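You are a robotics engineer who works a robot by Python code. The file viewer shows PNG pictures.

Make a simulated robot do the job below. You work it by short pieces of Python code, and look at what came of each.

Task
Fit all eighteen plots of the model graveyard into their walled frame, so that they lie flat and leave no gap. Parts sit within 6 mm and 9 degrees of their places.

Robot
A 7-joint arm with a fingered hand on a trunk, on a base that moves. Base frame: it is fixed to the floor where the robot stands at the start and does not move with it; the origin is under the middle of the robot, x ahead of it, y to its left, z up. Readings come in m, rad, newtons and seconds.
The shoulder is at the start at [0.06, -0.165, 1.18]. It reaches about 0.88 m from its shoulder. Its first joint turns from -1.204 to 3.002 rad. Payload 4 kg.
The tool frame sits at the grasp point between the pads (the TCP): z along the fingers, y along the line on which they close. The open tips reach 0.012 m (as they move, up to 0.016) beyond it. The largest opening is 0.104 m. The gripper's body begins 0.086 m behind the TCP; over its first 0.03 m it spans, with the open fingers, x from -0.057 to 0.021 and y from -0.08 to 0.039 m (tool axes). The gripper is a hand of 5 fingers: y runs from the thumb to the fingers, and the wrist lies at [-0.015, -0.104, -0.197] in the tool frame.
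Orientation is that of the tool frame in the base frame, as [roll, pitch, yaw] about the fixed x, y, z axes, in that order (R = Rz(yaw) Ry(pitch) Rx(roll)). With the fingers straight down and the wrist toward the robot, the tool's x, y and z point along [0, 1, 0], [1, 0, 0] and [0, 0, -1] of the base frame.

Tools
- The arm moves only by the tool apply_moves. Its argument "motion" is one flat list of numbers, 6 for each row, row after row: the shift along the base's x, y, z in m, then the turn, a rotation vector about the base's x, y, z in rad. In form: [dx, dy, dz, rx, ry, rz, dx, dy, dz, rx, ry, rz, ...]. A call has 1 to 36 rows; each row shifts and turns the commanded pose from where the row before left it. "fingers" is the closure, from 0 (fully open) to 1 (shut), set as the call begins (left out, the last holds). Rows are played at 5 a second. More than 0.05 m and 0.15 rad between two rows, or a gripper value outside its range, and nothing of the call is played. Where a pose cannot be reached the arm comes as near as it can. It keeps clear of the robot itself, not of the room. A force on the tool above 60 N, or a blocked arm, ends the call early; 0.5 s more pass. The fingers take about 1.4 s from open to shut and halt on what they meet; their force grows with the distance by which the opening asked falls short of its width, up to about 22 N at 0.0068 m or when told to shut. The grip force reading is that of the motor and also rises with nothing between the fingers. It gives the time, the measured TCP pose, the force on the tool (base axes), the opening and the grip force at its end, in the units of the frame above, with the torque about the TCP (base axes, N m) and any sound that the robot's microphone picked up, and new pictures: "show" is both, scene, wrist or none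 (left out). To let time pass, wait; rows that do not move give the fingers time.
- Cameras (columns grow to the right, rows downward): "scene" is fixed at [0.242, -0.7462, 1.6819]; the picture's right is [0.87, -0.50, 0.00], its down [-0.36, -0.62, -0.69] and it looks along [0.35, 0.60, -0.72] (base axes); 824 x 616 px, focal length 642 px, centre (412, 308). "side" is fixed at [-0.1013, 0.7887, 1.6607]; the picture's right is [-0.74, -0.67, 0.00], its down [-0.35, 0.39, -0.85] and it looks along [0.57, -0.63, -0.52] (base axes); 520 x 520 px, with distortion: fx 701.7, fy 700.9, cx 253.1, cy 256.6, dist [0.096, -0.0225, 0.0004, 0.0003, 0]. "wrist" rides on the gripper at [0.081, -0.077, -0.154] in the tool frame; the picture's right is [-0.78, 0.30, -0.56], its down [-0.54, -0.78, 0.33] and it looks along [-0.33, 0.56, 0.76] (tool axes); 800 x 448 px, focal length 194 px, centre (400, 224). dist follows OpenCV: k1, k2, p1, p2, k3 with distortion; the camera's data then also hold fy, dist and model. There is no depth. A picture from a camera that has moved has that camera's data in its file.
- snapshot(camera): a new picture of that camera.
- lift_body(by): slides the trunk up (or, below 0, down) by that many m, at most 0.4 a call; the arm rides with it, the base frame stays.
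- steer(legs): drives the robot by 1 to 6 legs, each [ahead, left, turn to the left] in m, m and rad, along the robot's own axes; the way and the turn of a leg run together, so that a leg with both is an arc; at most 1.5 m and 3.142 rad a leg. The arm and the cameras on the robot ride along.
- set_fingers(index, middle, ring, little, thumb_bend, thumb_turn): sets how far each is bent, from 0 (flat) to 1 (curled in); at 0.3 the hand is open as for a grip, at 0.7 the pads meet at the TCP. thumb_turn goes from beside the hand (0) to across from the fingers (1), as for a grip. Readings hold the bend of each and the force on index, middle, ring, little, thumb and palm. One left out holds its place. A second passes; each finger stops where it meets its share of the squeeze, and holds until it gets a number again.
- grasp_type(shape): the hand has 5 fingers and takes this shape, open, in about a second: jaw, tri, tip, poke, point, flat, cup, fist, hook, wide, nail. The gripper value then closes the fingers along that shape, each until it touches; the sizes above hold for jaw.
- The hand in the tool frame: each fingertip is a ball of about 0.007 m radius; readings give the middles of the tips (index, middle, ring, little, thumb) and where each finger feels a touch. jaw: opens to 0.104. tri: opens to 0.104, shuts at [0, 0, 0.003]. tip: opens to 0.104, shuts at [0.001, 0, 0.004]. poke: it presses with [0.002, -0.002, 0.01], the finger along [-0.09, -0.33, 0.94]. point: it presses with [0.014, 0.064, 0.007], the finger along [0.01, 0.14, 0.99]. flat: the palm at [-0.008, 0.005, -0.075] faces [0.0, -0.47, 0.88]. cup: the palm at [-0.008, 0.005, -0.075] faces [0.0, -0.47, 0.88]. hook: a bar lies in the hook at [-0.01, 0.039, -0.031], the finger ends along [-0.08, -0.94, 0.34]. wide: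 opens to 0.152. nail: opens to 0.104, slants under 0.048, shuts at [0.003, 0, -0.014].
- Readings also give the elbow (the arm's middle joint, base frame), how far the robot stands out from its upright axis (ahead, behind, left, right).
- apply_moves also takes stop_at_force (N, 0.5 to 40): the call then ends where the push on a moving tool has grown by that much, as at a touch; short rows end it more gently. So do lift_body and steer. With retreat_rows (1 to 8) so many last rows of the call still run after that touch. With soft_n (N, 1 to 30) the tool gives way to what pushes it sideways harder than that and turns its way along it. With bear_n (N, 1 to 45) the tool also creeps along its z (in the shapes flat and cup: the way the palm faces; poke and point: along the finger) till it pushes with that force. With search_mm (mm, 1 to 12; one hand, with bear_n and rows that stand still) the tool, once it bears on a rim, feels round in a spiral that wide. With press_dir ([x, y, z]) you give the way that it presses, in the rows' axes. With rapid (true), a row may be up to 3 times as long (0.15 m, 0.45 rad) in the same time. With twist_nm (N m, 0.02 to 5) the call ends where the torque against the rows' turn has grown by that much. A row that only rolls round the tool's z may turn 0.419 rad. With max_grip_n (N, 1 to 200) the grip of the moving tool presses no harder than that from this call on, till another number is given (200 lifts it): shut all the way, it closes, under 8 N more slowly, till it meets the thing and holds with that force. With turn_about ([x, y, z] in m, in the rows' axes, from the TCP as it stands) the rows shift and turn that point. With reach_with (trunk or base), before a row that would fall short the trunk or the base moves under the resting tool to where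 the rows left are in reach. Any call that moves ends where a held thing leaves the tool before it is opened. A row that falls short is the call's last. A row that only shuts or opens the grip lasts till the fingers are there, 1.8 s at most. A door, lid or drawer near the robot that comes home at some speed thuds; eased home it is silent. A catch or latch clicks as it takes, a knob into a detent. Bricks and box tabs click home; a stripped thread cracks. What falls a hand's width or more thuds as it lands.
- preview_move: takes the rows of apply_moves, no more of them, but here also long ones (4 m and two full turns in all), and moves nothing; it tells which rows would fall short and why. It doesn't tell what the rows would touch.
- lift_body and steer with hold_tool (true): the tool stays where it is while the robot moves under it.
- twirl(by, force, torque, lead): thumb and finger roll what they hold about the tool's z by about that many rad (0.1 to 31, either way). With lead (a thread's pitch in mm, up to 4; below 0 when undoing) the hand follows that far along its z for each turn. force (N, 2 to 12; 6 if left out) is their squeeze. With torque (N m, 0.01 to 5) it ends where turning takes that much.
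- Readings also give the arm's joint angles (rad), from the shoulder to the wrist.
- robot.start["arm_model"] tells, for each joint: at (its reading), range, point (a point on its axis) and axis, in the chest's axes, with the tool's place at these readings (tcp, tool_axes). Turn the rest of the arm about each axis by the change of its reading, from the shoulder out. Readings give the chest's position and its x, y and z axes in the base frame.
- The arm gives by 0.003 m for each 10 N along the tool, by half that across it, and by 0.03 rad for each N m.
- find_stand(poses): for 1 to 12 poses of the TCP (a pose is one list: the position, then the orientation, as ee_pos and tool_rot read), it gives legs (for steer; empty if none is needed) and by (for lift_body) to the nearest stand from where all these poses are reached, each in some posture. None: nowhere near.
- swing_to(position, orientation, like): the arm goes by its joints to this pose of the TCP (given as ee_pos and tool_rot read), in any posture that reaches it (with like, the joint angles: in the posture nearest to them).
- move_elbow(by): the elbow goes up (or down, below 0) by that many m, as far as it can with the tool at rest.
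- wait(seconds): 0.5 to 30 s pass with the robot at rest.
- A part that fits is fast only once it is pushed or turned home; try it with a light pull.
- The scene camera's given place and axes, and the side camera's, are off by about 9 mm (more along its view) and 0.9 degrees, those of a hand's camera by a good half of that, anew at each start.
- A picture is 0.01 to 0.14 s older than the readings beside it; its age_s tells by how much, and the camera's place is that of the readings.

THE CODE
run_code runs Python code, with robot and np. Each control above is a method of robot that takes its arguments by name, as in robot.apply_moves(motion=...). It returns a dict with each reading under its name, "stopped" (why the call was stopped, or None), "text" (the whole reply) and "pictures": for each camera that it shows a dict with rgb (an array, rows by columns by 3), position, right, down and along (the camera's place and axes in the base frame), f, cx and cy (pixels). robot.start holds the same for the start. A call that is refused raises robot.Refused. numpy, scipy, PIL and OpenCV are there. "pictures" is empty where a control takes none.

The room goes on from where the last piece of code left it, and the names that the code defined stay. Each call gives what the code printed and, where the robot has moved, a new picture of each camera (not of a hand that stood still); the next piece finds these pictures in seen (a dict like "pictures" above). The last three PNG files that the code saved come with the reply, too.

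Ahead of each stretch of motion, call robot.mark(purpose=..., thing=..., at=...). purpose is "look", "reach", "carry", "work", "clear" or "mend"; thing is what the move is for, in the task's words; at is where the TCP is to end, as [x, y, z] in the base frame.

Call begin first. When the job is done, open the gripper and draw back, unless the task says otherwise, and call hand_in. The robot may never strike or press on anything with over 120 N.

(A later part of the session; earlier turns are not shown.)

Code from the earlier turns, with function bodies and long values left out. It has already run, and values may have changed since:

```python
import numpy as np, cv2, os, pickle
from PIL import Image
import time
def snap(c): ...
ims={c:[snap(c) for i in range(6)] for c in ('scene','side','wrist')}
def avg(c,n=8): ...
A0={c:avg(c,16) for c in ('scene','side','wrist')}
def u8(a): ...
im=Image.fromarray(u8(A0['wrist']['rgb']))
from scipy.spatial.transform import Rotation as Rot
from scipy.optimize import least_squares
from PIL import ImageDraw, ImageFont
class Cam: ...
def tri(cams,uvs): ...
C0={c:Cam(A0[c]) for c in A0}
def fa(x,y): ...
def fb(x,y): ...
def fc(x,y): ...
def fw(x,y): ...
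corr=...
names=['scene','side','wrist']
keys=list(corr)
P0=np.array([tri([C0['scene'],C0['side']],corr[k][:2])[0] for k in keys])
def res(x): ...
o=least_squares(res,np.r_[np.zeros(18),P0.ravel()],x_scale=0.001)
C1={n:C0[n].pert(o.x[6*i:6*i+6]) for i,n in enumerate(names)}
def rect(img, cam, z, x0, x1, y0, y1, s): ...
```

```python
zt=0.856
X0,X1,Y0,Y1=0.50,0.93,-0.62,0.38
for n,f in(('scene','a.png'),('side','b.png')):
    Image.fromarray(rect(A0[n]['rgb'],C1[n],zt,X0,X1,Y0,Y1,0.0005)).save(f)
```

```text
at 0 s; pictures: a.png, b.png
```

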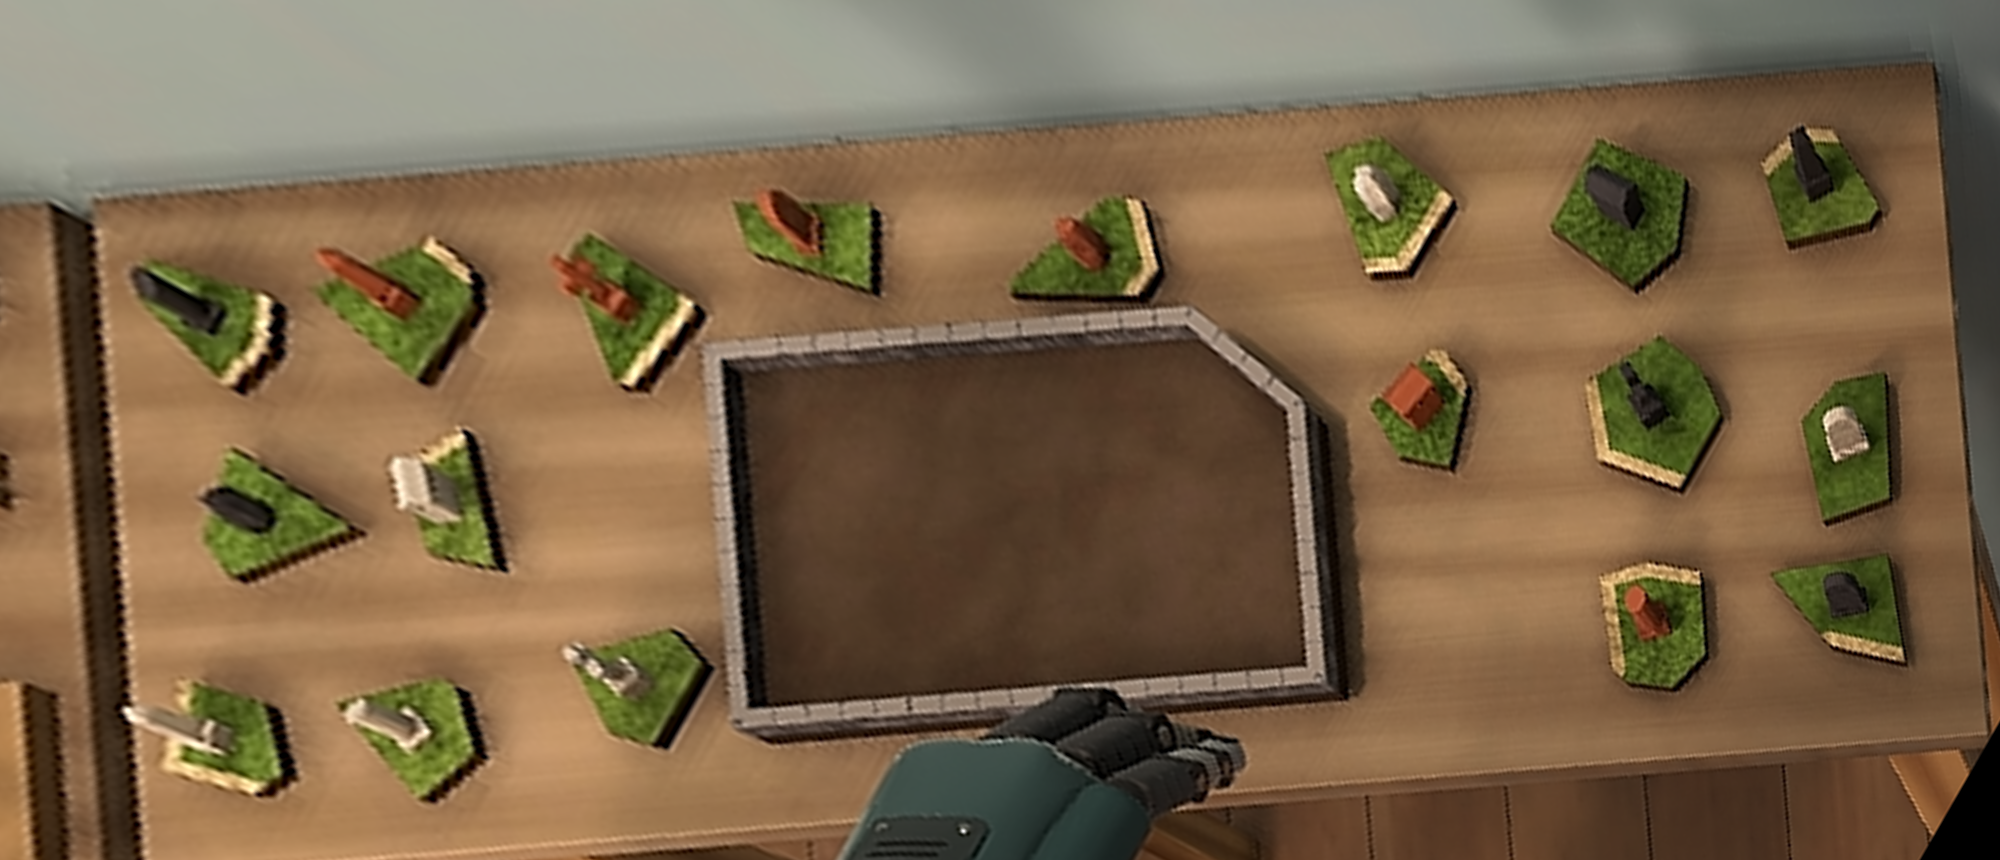

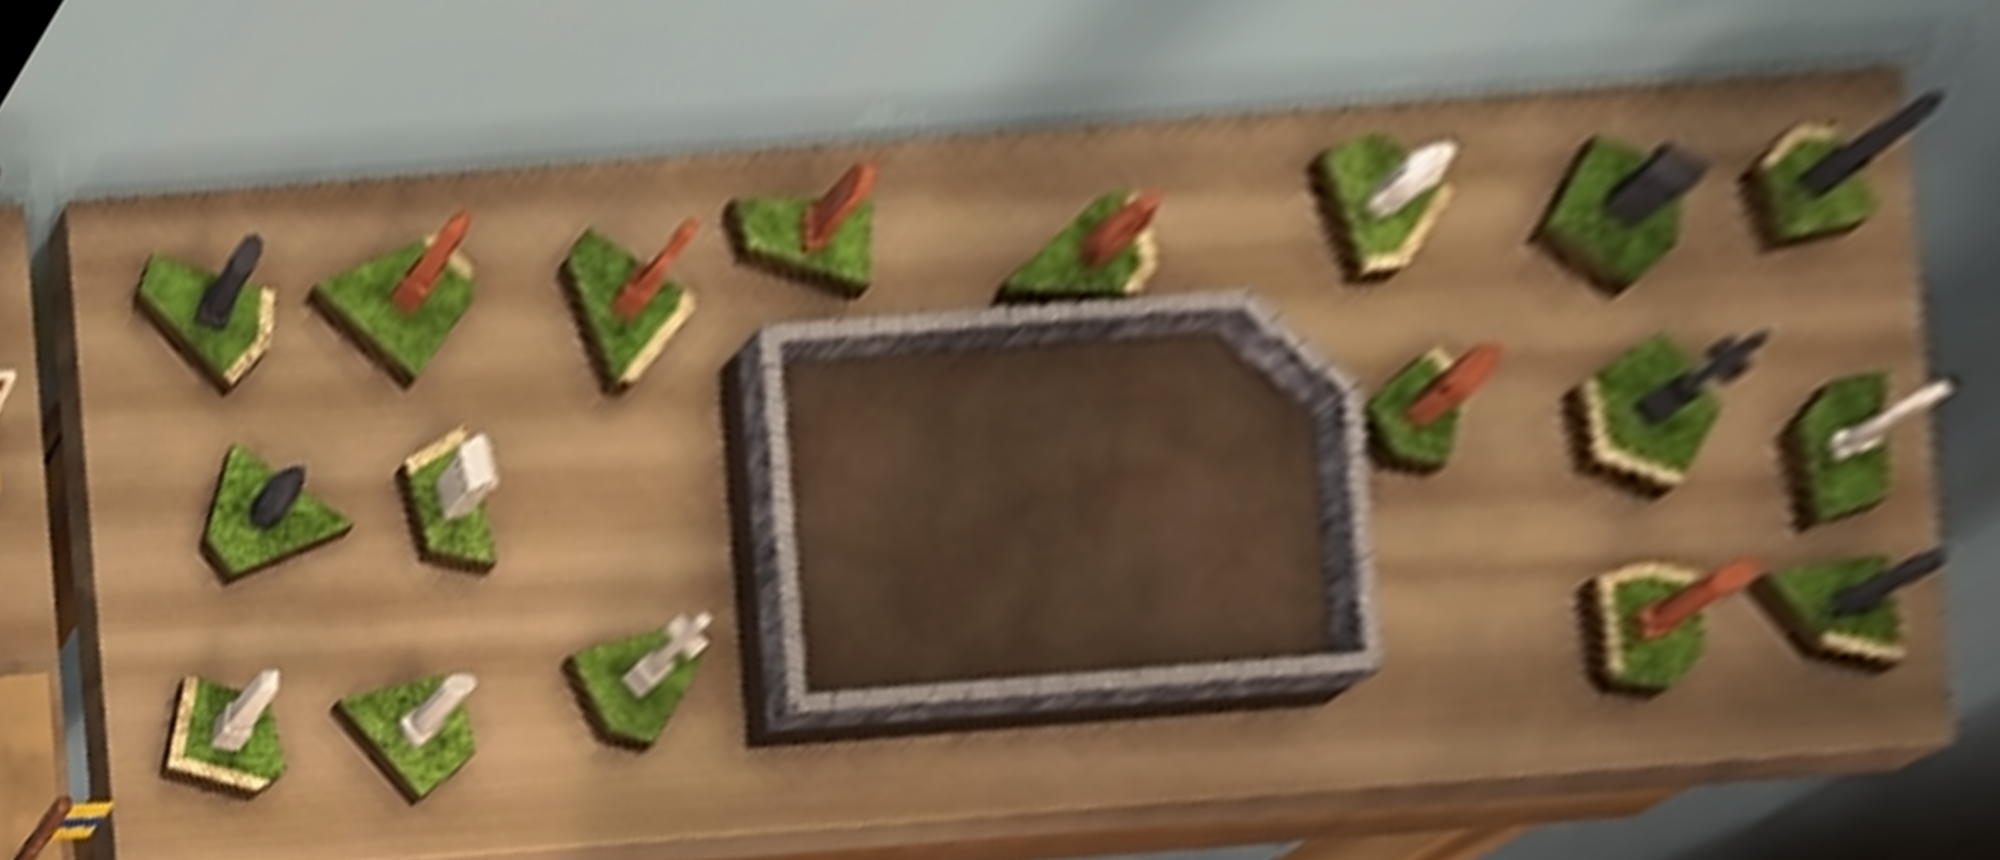

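```python
raw={
'A':('black column',[(152,257),(274,290),(270,338),(230,385),(140,293)],[1,2]),
'B':('red obelisk',[(316,289),(432,236),(472,270),(473,302),(418,376)],[1]),
'C':('red cross',[(590,232),(695,300),(624,387),(568,265)],[1]),
'D':('red headstone',[(733,201),(872,201),(868,288),(745,248)],[]),
'E':('red boulder',[(1010,292),(1103,198),(1142,197),(1157,263),(1138,294)],[2,3]),
'F':('white boulder',[(1325,153),(1380,135),(1452,198),(1405,272),(1367,273)],[2,3]),
'G':('black tomb',[(1597,138),(1686,178),(1677,247),(1631,286),(1550,226)],[]),
'H':('black obelisk',[(1760,165),(1793,128),(1832,128),(1878,208),(1868,226),(1786,243)],[0,1]),
'I':('black boulder',[(232,446),(353,524),(236,576),(204,538)],[]),
'J':('white tomb',[(404,467),(463,427),(497,563),(430,555)],[0]),
'K':('red tomb',[(1370,403),(1427,352),(1447,351),(1466,385),(1448,466),(1402,458)],[2]),
'L':('black cross',[(1585,386),(1658,336),(1701,361),(1720,412),(1679,487),(1597,455)],[4,5]),
'M':('white headstone',[(1802,422),(1836,381),(1885,372),(1888,497),(1822,519)],[]),
'N':('white obelisk',[(184,678),(265,701),(286,772),(260,792),(167,768)],[3,4]),
'O':('white column',[(336,704),(455,677),(477,752),(421,797)],[]),
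'P':('white cross',[(570,657),(672,627),(703,662),(652,742),(612,733)],[]),
'Q':('red column',[(1601,576),(1645,562),(1702,569),(1704,655),(1673,686),(1631,684),(1612,668)],[0,1,6]),
'R':('black headstone',[(1771,573),(1888,553),(1904,661),(1826,647)],[2]),
}
def r2w(p): p=np.array(p,float); return np.stack([X1-p[...,1]*0.0005,Y1-p[...,0]*0.0005],-1)
def area(P): return 0.5*np.sum(P[:,0]*np.roll(P[:,1],-1)-P[:,1]*np.roll(P[:,0],-1))
def cent(P):
    Q=np.roll(P,-1,0); c=P[:,0]*Q[:,1]-P[:,1]*Q[:,0]; return ((P+Q)*c[:,None]).sum(0)/(3*c.sum())
poly={k:r2w(v[1]) for k,v in raw.items()}; sand={k:set(v[2]) for k,v in raw.items()}; nm={k:v[0] for k,v in raw.items()}
def tile(img,cam,z,c,polys=(),h=0.05,s=0.00025,txt=None):
    im=Image.fromarray(rect(img,cam,z,c[0]-h,c[0]+h,c[1]-h,c[1]+h,s)); d=ImageDraw.Draw(im)
    for P in polys:
        q=[((c[1]+h-p[1])/s,(c[0]+h-p[0])/s) for p in P]; d.line(q+[q[0]],fill=(255,0,255),width=1)
    if txt: d.text((4,4),txt,fill=(255,255,255),font=ImageFont.load_default(20))
    return np.array(im)
def sheet(T,n):
    T=list(T)
    while len(T)%n: T.append(np.zeros_like(T[0]))
    return Image.fromarray(np.vstack([np.hstack(T[i:i+n]) for i in range(0,len(T),n)]))
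ks=list(poly)
for f,kk in zip('abc',(ks[:6],ks[6:12],ks[12:])):
    sheet([tile(A0[n]['rgb'],C1[n],zt,cent(poly[k]),[poly[k]],txt=k) for k in kk for n in('scene','side')],4).save(f+'.png')
print({k:round(area(P)*1e6) for k,P in poly.items()}, sum(area(P) for P in poly.values()))
```

```text
{'A': -2390, 'B': -2926, 'C': -2312, 'D': -2174, 'E': -2214, 'F': -2610, 'G': -3073, 'H': -2287, 'I': -2428, 'J': -1884, 'K': -1787, 'L': -3354, 'M': -2384, 'N': -2316, 'O': -2319, 'P': -2257, 'Q': -2687, 'R': -2245} -0.04364674999999993
at 0 s; pictures: a.png, b.png, c.png
```

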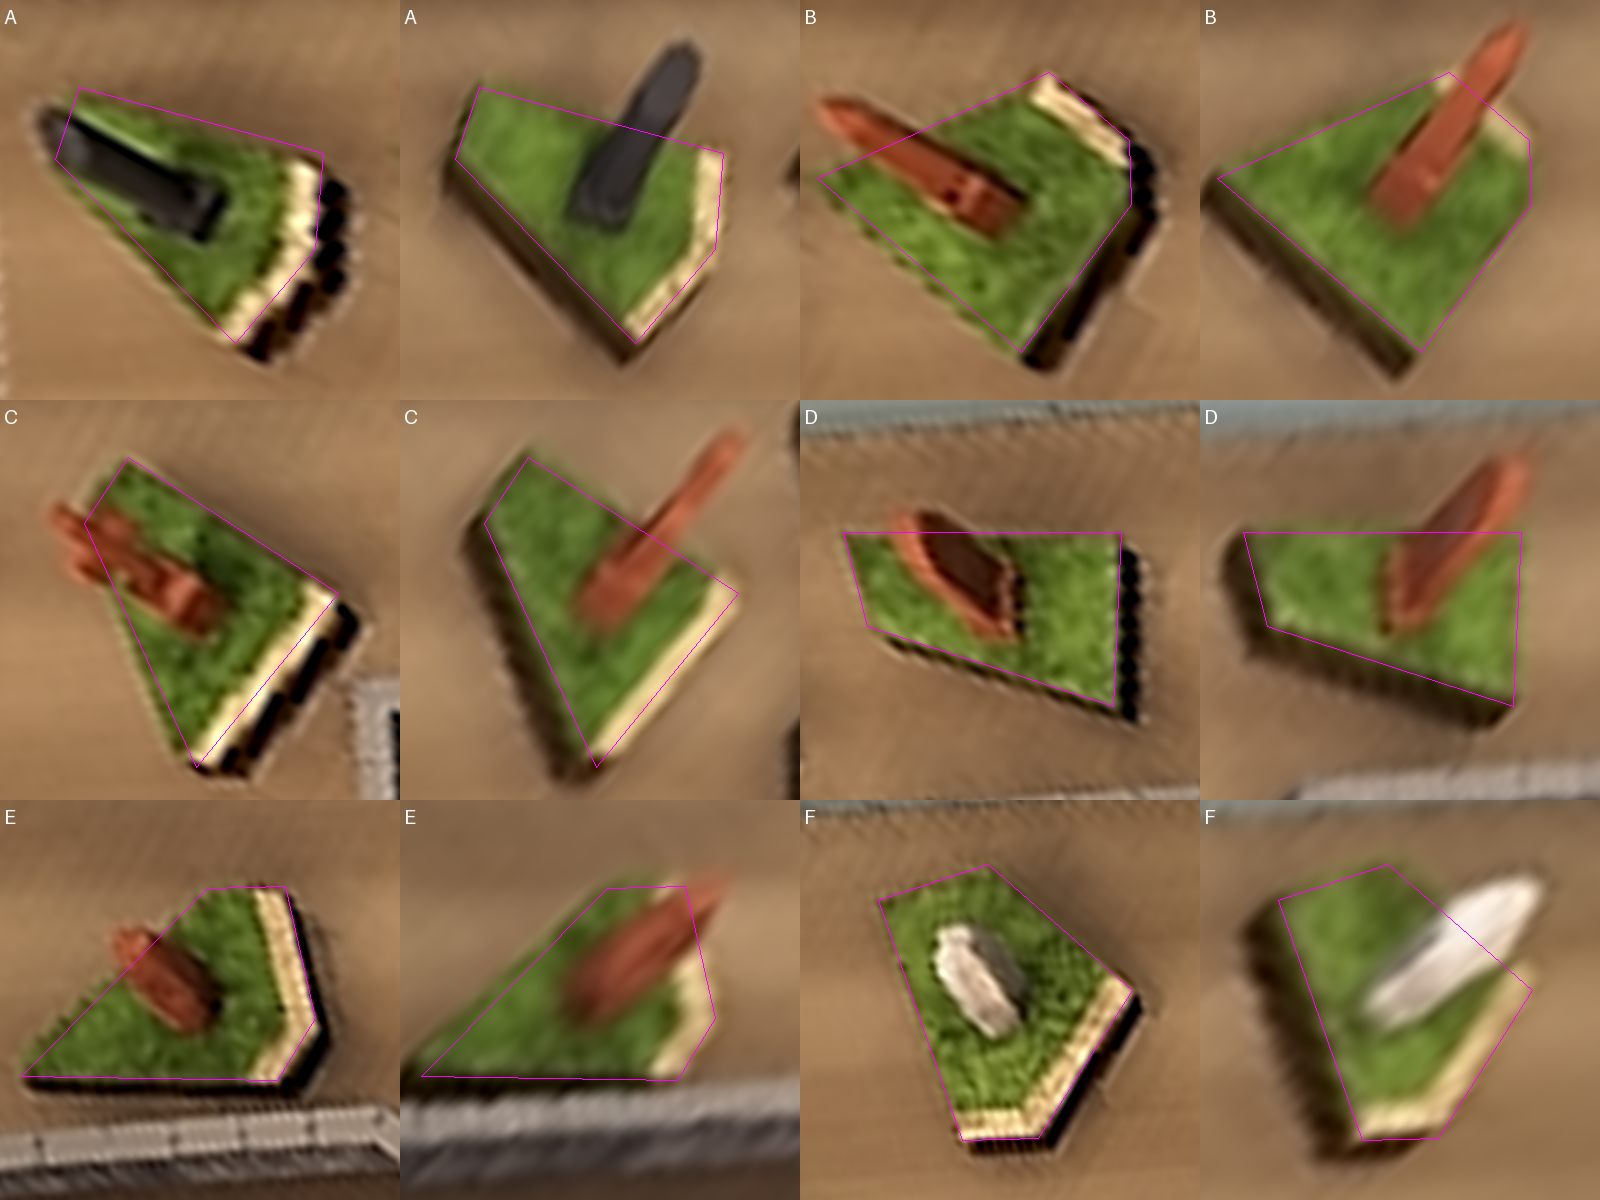

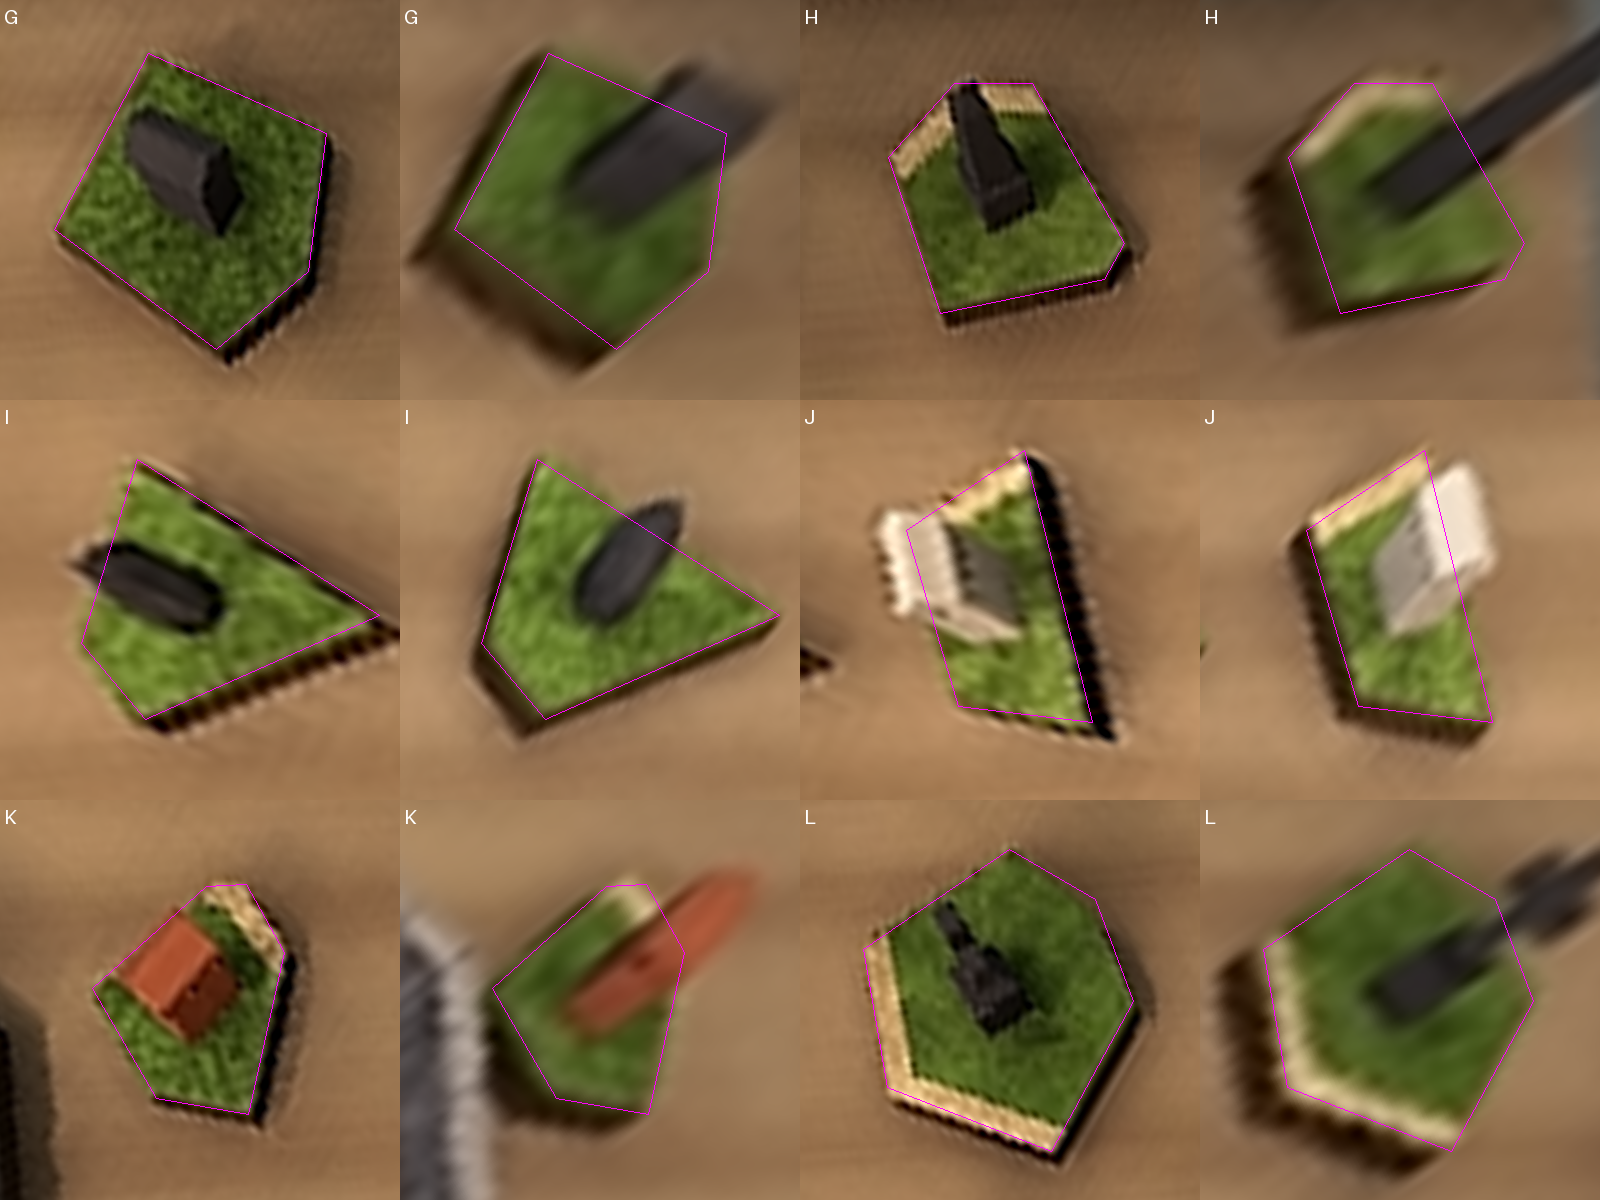

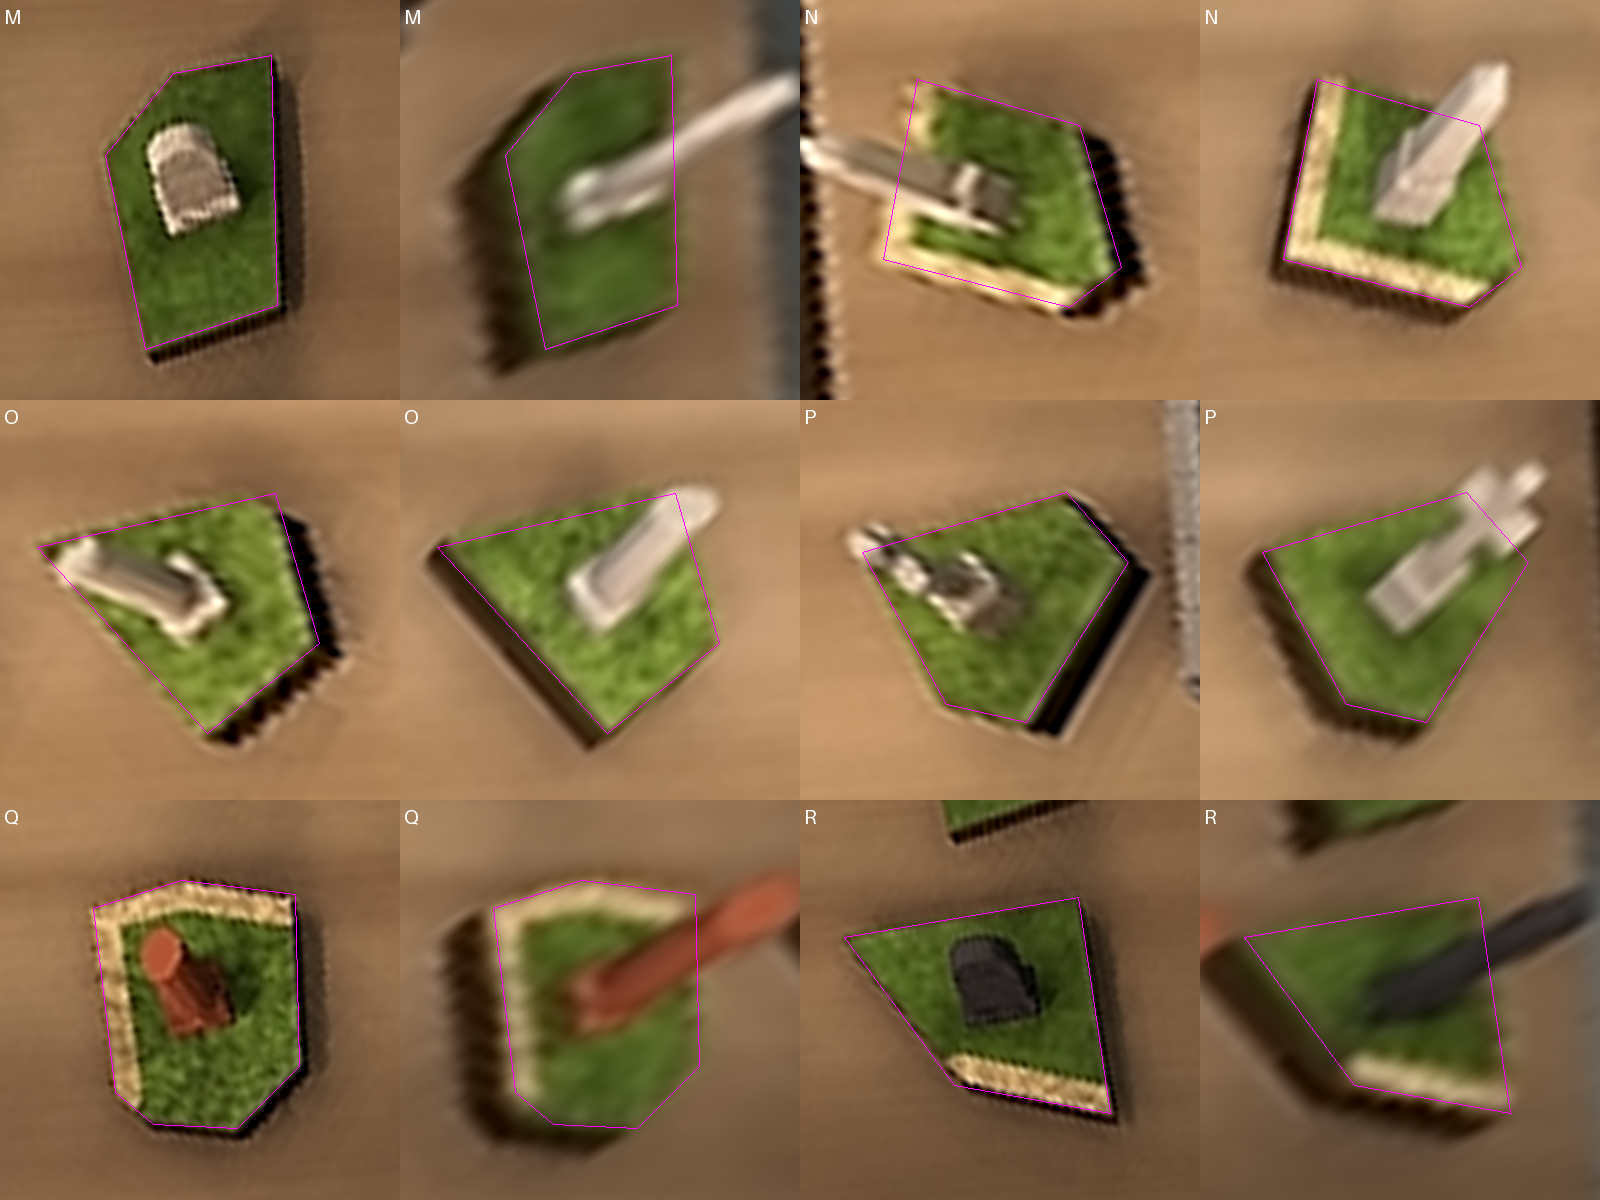

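```python
# make polygons CCW, carry sand flags
def ccw(P,s):
    n=len(P)
    if area(P)<0:
        Q=P[::-1].copy(); s2={(n-2-i)%n for i in s}; return Q,s2
    return P,s
for k in ks: poly[k],sand[k]=ccw(poly[k],sand[k])
Fr=C1['scene'].onz(np.array([fa(500,688),fa(895,502),fa(1294,885),fa(1283,1032),fa(968,1215)]),0.870)[:,:2]
Fr,_=ccw(Fr,set())
def desc(P):
    E=np.roll(P,-1,0)-P; L=np.linalg.norm(E,axis=1); a=np.arctan2(E[:,1],E[:,0]); ang=180-np.degrees((a-np.roll(a,1))%(2*np.pi))
    return L,ang
print(Fr, area(Fr), desc(Fr))
for k in ks:
    L,an=desc(poly[k]); print(k,' '.join(f"<{a:.0f}> {l*1e3:.0f}{'s' if i in sand[k] else ''}" for i,(l,a) in enumerate(zip(L,an))))
print(os.cpu_count())
try:
    import shapely; print('shapely')
except Exception as e: print(e)
```

```text
[[ 0.59075204 -0.28127082]
 [ 0.71704233 -0.27178135]
 [ 0.75766217 -0.22309355]
 [ 0.74172052  0.00478231]
 [ 0.56884931 -0.00894445]] 0.046051805470213786 (array([0.12664631, 0.0634072 , 0.2284328 , 0.17341533, 0.27320576]), array([ 90.30116092, 134.13510872, 136.16027328,  89.46173762,
        89.94171946]))
A <117> 64 <85> 31s <144> 24s <100> 63 <93> 19
B <86> 46 <142> 16 <132> 26s <115> 64 <65> 67
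C <122> 67 <64> 56s <84> 63 <91> 20
D <122> 65 <75> 44 <87> 70 <76> 24
E <121> 18s <136> 34s <101> 20 <136> 66 <46> 64
F <108> 19s <124> 44s <99> 48 <121> 29 <89> 64
G <98> 50 <103> 30 <138> 35 <107> 49 <94> 50
H <97> 42 <131> 10 <121> 46 <120> 20s <132> 25s <120> 41
I <123> 25 <106> 64 <57> 72 <74> 48
J <113> 34 <69> 70 <70> 36s <108> 46
K <130> 23 <93> 41 <138> 19s <116> 10 <141> 38 <102> 32
L <121> 44s <97> 43 <131> 27 <141> 25 <115> 44 <115> 35s
M <83> 35 <107> 63 <81> 25 <140> 27 <129> 50
N <94> 48s <128> 16 <111> 37 <122> 42 <85> 46s
O <94> 36 <112> 39 <94> 61 <60> 63
P <132> 21 <110> 47 <106> 23 <115> 53 <77> 43
Q <137> 12 <143> 21 <132> 22 <134> 43 <98> 29s <155> 23s <101> 46s
R <137> 40s <71> 55 <89> 59 <63> 46
2
No module named 'shapely'
at 0 s; pictures: none, as the robot has not moved
```

```python
def offset(P,d):
    E=np.roll(P,-1,0)-P; E/=np.linalg.norm(E,axis=1)[:,None]; N=np.stack([E[:,1],-E[:,0]],1); N0=np.roll(N,1,0)
    d=np.broadcast_to(d,(len(P),)); d0=np.roll(d,1)
    return P+np.array([np.linalg.solve(np.array([a,b]),[x,y]) for a,b,x,y in zip(N0,N,d0,d)])
def R2(a): return np.array([[np.cos(a),-np.sin(a)],[np.sin(a),np.cos(a)]])
# frame coords: origin at front-left inner corner, u = into the table (+x), v = +y
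fo=Fr[4]; e=(Fr[3]-Fr[4]); e2=(Fr[4]-Fr[0]); fth=np.arctan2(-e2[0],e2[1])
Ff=(Fr-fo)@R2(fth)*1e3; print(np.degrees(fth),Ff.round(1))
big={k:offset(poly[k]-cent(poly[k]),0.00065)*1e3 for k in ks}
def halfpl(P):
    E=np.roll(P,-1,0)-P; E=E/np.linalg.norm(E,axis=1)[:,None]; N=np.stack([E[:,1],-E[:,0]],1); return N,(N*P).sum(1)
def sdist(P,X):
    N,c=halfpl(P); return (X@N.T-c).max(-1)
def samples(P,step=3.):
    out=[];idx=[]
    for i in range(len(P)):
        a,b=P[i],P[(i+1)%len(P)]; n=max(2,int(np.linalg.norm(b-a)/step)); t=np.arange(n)/n
        out.append(a+(b-a)*t[:,None]); idx+=[i]*n
    return np.vstack(out),np.array(idx)
smp={k:samples(big[k]) for k in ks}
gx,gy=np.meshgrid(np.arange(-10,185,1.),np.arange(-285,10,1.),indexing='ij'); G=np.stack([gx,gy],-1)
D0=-sdist(Ff,G)
def look(D,X):
    i=np.clip(np.round(X[...,0]+10).astype(int),0,D.shape[0]-1); j=np.clip(np.round(X[...,1]+285).astype(int),0,D.shape[1]-1); return D[i,j]
def expand(st):
    cost,pl,D=st
    # exposed edges, free side on left
    edges=[(Ff[i],Ff[(i+1)%5],False) for i in range(5)]
    for k,(a,t) in pl.items():
        P=big[k]@R2(a).T+t
        edges+=[(P[(i+1)%len(P)],P[i],i in sand[k]) for i in range(len(P))]
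    free=cv2.morphologyEx((D>0).astype(np.uint8),cv2.MORPH_OPEN,np.ones((8,8),np.uint8))>0
    if not free.any(): return []
    sc=np.where(free,-gy+0.6*gx,1e9); i=np.unravel_index(sc.argmin(),sc.shape); tgt=G[i]+[2,-2]
    cand=[]
    for a,b,sd in edges:
        L=np.linalg.norm(b-a); u=(b-a)/L; n=np.array([-u[1],u[0]])
        s=np.clip((tgt-a)@u,0,L)
        if np.linalg.norm(a+u*s-tgt)>25: continue
        ts=np.arange(0,L,1.); ok=look(D,a+ts[:,None]*u+n*3)>1.5
        if ok.sum()<6: continue
        ends=[ts[ok].min(),ts[ok].max()]
        for k in ks:
            if k in pl: continue
            P=big[k]
            for j in range(len(P)):
                if (j in sand[k])!=sd: continue
                p,q=P[j],P[(j+1)%len(P)]; l=np.linalg.norm(q-p); ang=np.arctan2(u[1],u[0])-np.arctan2(*(q-p)[::-1]); Rm=R2(ang)
                for s0 in {0.,L-l,ends[0],ends[1]-l}:
                    t=a+u*s0-Rm@p
                    if sdist(P,(tgt-t)@Rm)>1: continue
                    d=look(D,smp[k][0]@Rm.T+t)
                    if d.min()<-5: continue
                    cand.append((k,ang,t))
    out=[]
    for k,ang,t in cand:
        x=np.r_[ang,t]; X=smp[k][0]
        d=look(D,X@R2(ang).T+t)
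        best=None
        dd=np.array([(da,dx,dy) for da in(-.03,0,.03) for dx in(-2,-1,0,1,2) for dy in(-2,-1,0,1,2)])
        Y=np.stack([X@R2(ang+da).T for da in(-.03,0,.03)]).repeat(25,0)+t+dd[:,None,1:]
        d=look(D,Y); c=(np.where(d<0,d*d*0.5,0)-np.exp(-d*d/4)).sum(1); b=c.argmin()
        out.append((c[b],k,ang+dd[b,0],t+dd[b,1:]))
    out.sort(key=lambda o:o[0]); res_=[];seen_=[]
    for c,k,a,t in out:
        if any(k==k2 and abs((a-a2+np.pi)%(2*np.pi)-np.pi)<0.15 and np.linalg.norm(t-t2)<5 for k2,a2,t2 in seen_): continue
        seen_.append((k,a,t))
        if len(seen_)>8: break
        D2=np.minimum(D,sdist(big[k]@R2(a).T+t,G)).astype(np.float32)
        pl2=dict(pl); pl2[k]=(a,t)
        fr=(D2>0).astype(np.uint8); op=cv2.morphologyEx(fr,cv2.MORPH_OPEN,cv2.getStructuringElement(cv2.MORPH_ELLIPSE,(7,7)))
        waste=int(fr.sum())-int(op.sum())
        ov=sum(area(big[q]) for q in pl2)-(int((D0>0).sum())-int(fr.sum()))
        res_.append((waste+ov,pl2,D2))
    return res_
t0=time.time(); beam=[(0,{},D0.astype(np.float32))]
for lev in range(18):
    nb=[s for st in beam for s in expand(st)]
    nb.sort(key=lambda s:s[0])
    if not nb: break
    beam=nb[:25]; print(lev,len(nb),[round(b[0]) for b in beam[:5]],''.join(beam[0][1]),round(time.time()-t0))
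def drawsol(pl,shapes,f,s=5):
    im=Image.new('RGB',(300*s,195*s),(60,40,30)); d=ImageDraw.Draw(im); T=lambda p:((10-p[1])*s,(185-p[0])*s)
    d.polygon([T(p) for p in Ff],outline=(255,255,255))
    for k,(a,t) in pl.items():
        P=shapes[k]@R2(a).T+t; d.polygon([T(p) for p in P],fill=(70,120,40),outline=(0,0,0))
        for i in sand[k]: d.line([T(P[i]),T(P[(i+1)%len(P)])],fill=(240,210,150),width=4)
        d.text(T(t),k,fill=(255,255,255),font=ImageFont.load_default(30),anchor='mm')
    im.save(f)
drawsol(beam[0][1],{k:(poly[k]-cent(poly[k]))*1e3 for k in ks},'a.png')
```

```text
4.598299233289521 [[-0.000e+00 -2.732e+02]
 [ 1.266e+02 -2.739e+02]
 [ 1.710e+02 -2.286e+02]
 [ 1.734e+02 -2.000e-01]
 [ 0.000e+00  0.000e+00]]
0 8 [2, 93, 94, 97, 127] R 0
1 60 [33, 43, 43, 43, 48] RO 2
2 170 [45, 55, 62, 62, 64] RLA 7
3 168 [40, 47, 47, 49, 50] ROCA 12
4 45 [139, 146, 146, 151, 151] ROCAK 16
5 48 [186, 192, 197, 198, 198] ROBAKI 19
6 53 [252, 263, 285, 287, 293] RODAKMJ 22
7 66 [312, 320, 321, 324, 329] RODAFMNG 25
8 48 [369, 371, 374, 377, 379] RODAFMKGJ 28
9 6 [480, 500, 500, 501, 530] RODAFMKGJE 30
at 0 s; pictures: a.png
```

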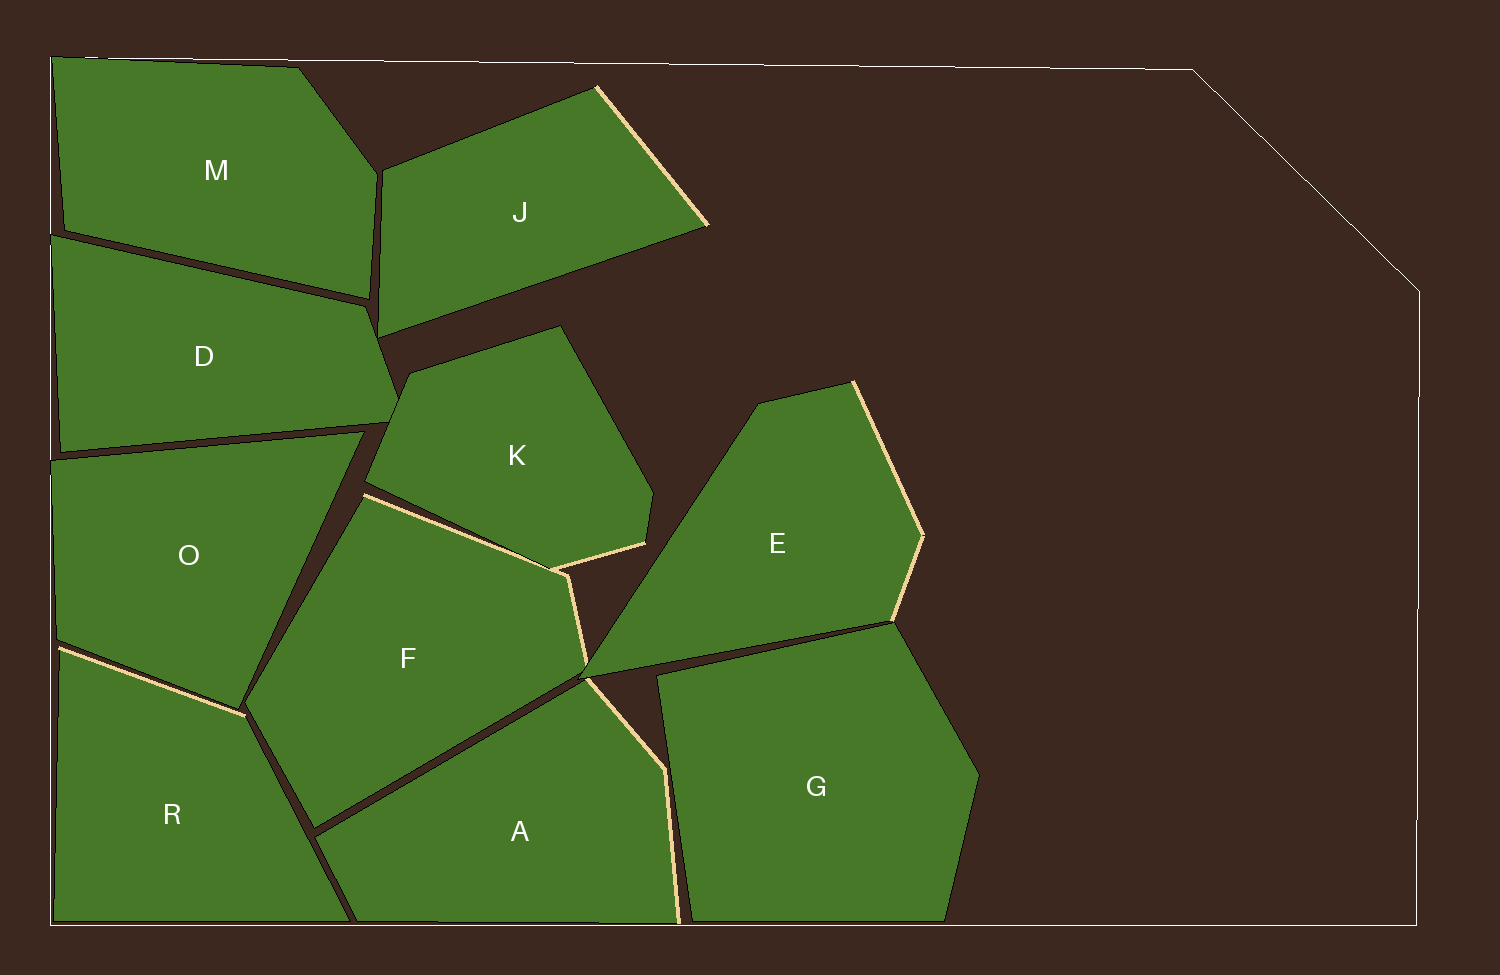

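```python
from scipy.special import ndtr
from scipy.spatial import ConvexHull
TH=0.008; SW=0.006
def soft(Pimg,X,sig):
    if area(Pimg)<0: Pimg=Pimg[::-1]
    N,c=halfpl(Pimg); return np.clip(0.5-(X@N.T-c)/sig,0,1).prod(-1)
def P3(P,z): return np.c_[P,np.full(len(P),z)]
kh={k:{'column':.031,'obelisk':.039,'cross':.038,'headstone':.030,'boulder':.023,'tomb':.025}[nm[k].split()[1]] for k in ks}
kr={k:{'column':.0105,'obelisk':.0105,'cross':.012,'headstone':.013,'boulder':.012,'tomb':.016}[nm[k].split()[1]] for k in ks}
def knobmask(cam,c,z,k,X,grow=0.):
    a=np.linspace(0,2*np.pi,12,endpoint=False); ring=c+(kr[k]+grow)*np.c_[np.cos(a),np.sin(a)]
    uv=cam.proj(np.vstack([P3(ring,z),P3(ring,z+kh[k]+grow)])); H=uv[ConvexHull(uv).vertices]
    return sdist(H,X)<0.5
class View:
    def __init__(s,img,cam,P,z,k,sig,amt=0.,ss=2,extra=None):
        uv=cam.proj(np.vstack([P3(offset(P,0.006),z),P3(offset(P,0.006),z-TH)])); H=uv[ConvexHull(uv).vertices]
        lo=np.maximum(np.floor(uv.min(0)).astype(int)-2,0); hi=np.minimum(np.ceil(uv.max(0)).astype(int)+3,img.shape[1::-1])
        s.lo,s.hi=lo,hi; s.img=np.asarray(img[lo[1]:hi[1],lo[0]:hi[0]],float); s.ss=ss; s.k=k; s.sig=sig; s.amt=amt
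        s.Xp=np.stack(np.meshgrid(np.arange(lo[0],hi[0]),np.arange(lo[1],hi[1])),-1).astype(float)
        s.X=np.stack(np.meshgrid(lo[0]+(np.arange((hi[0]-lo[0])*ss)+.5)/ss-.5,lo[1]+(np.arange((hi[1]-lo[1])*ss)+.5)/ss-.5),-1)
        s.m=(sdist(H,s.Xp)<0)&~knobmask(cam,cent(P),z,k,s.Xp)
        if extra is not None: s.m&=~extra(s.Xp)
        s.w=np.ones(s.m.sum())
    def blur(s,a):
        a=cv2.GaussianBlur(a,(0,0),s.sig*s.ss); a=cv2.resize(a,s.img.shape[1::-1],interpolation=cv2.INTER_AREA)
        if s.amt: a=a+s.amt*(a-cv2.GaussianBlur(a,(0,0),1.0))
        return a
    def layers(s,cam,P,z,th=None,sw=None):
        th=th or TH; sw=sw or SW
        T=cam.proj(P3(P,z)); B=cam.proj(P3(P,z-th)); e=1./s.ss
        top=soft(T,s.X,e); U=np.vstack([T,B]); sil=soft(U[ConvexHull(U).vertices],s.X,e)
        d=np.array([-sw if i in sand[s.k] else 0 for i in range(len(P))]); N,c=halfpl(P); gr=top.copy()
        for i in sand[s.k]:
            a,b=cam.proj(P3(np.array([P[i],P[(i+1)%len(P)]])-N[i]*sw,z)); t=(b-a)/np.linalg.norm(b-a); n=np.array([t[1],-t[0]])
            if (T.mean(0)-a)@n>0: n=-n
            gr*=np.clip(0.5-((s.X-a)@n)/e,0,1)
        bg=1-sil; ao=bg*cv2.GaussianBlur(soft(B,s.X,e),(0,0),2.5*s.ss)
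        u=(s.X-s.X.mean((0,1)))/20
        L=[gr,gr*u[...,0],gr*u[...,1],np.clip(sil-top,0,1),bg,bg*u[...,0],bg*u[...,1],ao,ao*u[...,0],ao*u[...,1]]
        if sand[s.k]: L.append(top-gr)
        return np.stack([s.blur(l) for l in L],-1)
    def res(s,cam,P,z,full=False,**kw):
        L=s.layers(cam,P,z,**kw); A=L[s.m]*s.w[:,None]; Y=s.img[s.m]*s.w[:,None]
        co=np.linalg.solve(A.T@A+1e-3*np.eye(A.shape[1]),A.T@Y)
        if full: return L@co
        return (A@co-Y).ravel()
    def reweight(s,cam,P,z,c=25.,**kw):
        r=np.linalg.norm((s.res(cam,P,z,True,**kw)-s.img)[s.m],axis=1); s.w=1/np.sqrt(1+(r/c)**2)
# PSF and thickness tuning
for n in('scene','side'):
    Vs=[View(A0[n]['rgb'],C1[n],poly[k],zt,k,0.5) for k in 'ACNQLG']
    def f(x):
        r=[]
        for v in Vs:
            v.sig=x[0]; v.amt=x[1]; r.append(v.res(C1[n].pert(np.r_[0,0,0,x[4],x[5],x[6]]*1e-3),poly[v.k],zt,th=x[2]*1e-3,sw=x[3]*1e-3))
        return np.concatenate(r)
    o=least_squares(f,[0.5,0.2,8,6,0,0,0],diff_step=None,x_scale=1,max_nfev=15,jac='2-point',bounds=([0.1,-1,3,2,-9,-9,-9],[2,3,15,10,9,9,9])); print(n,o.x,np.sqrt(np.mean(o.fun**2)))
```

```text
scene [ 0.51545276  1.18398714  3.00000006  6.52698322  0.0959048  -0.85163794
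 -0.61327279] 19.09449166431164
side [ 0.38992064 -0.10628641  7.14536448  6.08590674 -0.8404708   1.02125009
  1.29892998] 14.708029080287085
at 0 s; pictures: none, as the robot has not moved
```

```python
PS={'scene':(0.5,1.1),'side':(0.42,0.)}
def fitpiece(k,cams,P,z):
    Vs={n:View(A0[n]['rgb'],cams[n],P,z,k,*PS[n]) for n in cams}
    x=np.zeros(P.size)
    for it in range(2):
        f=lambda x:np.concatenate([v.res(cams[n],P+x.reshape(-1,2)*1e-3,z) for n,v in Vs.items()]+[x*8])
        o=least_squares(f,x,max_nfev=8,diff_step=None); x=o.x
        for n,v in Vs.items(): v.reweight(cams[n],P+x.reshape(-1,2)*1e-3,z)
    return P+x.reshape(-1,2)*1e-3,Vs
TH=0.007; SW=0.0062
cs={n:C1[n] for n in('scene','side')}
T=[]
for k in 'GQLC':
    P,Vs=fitpiece(k,cs,poly[k],zt); print(k,((P-poly[k])*1e3).round(1).tolist())
    for n,v in Vs.items():
        m=v.res(cs[n],P,zt,True); m[~v.m]=v.img[~v.m]*0.5
        for im in (v.img,m):
            t=np.zeros((72,72,3)); h,w=im.shape[:2]; t[:h,:w]=im[:72,:72]; T.append(cv2.resize(u8(t),None,fx=6,fy=6,interpolation=cv2.INTER_NEAREST))
sheet(T,4).save('a.png')
```

```text
G [[-0.3, -0.6], [0.3, -0.9], [-0.4, 0.3], [0.6, 0.4], [0.4, -0.1]]
Q [[-0.8, -0.3], [1.0, 1.3], [-0.7, 0.5], [0.7, -0.6], [-1.7, 1.1], [-0.5, -0.1], [-0.1, 0.8]]
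L [[-2.0, -0.7], [-0.2, -0.2], [-0.4, -0.4], [-1.3, -0.6], [0.1, -1.6], [-0.1, -0.1]]
C [[1.0, 1.1], [-1.4, -2.3], [-2.8, -0.9], [1.1, 2.0]]
at 0 s; pictures: a.png
```

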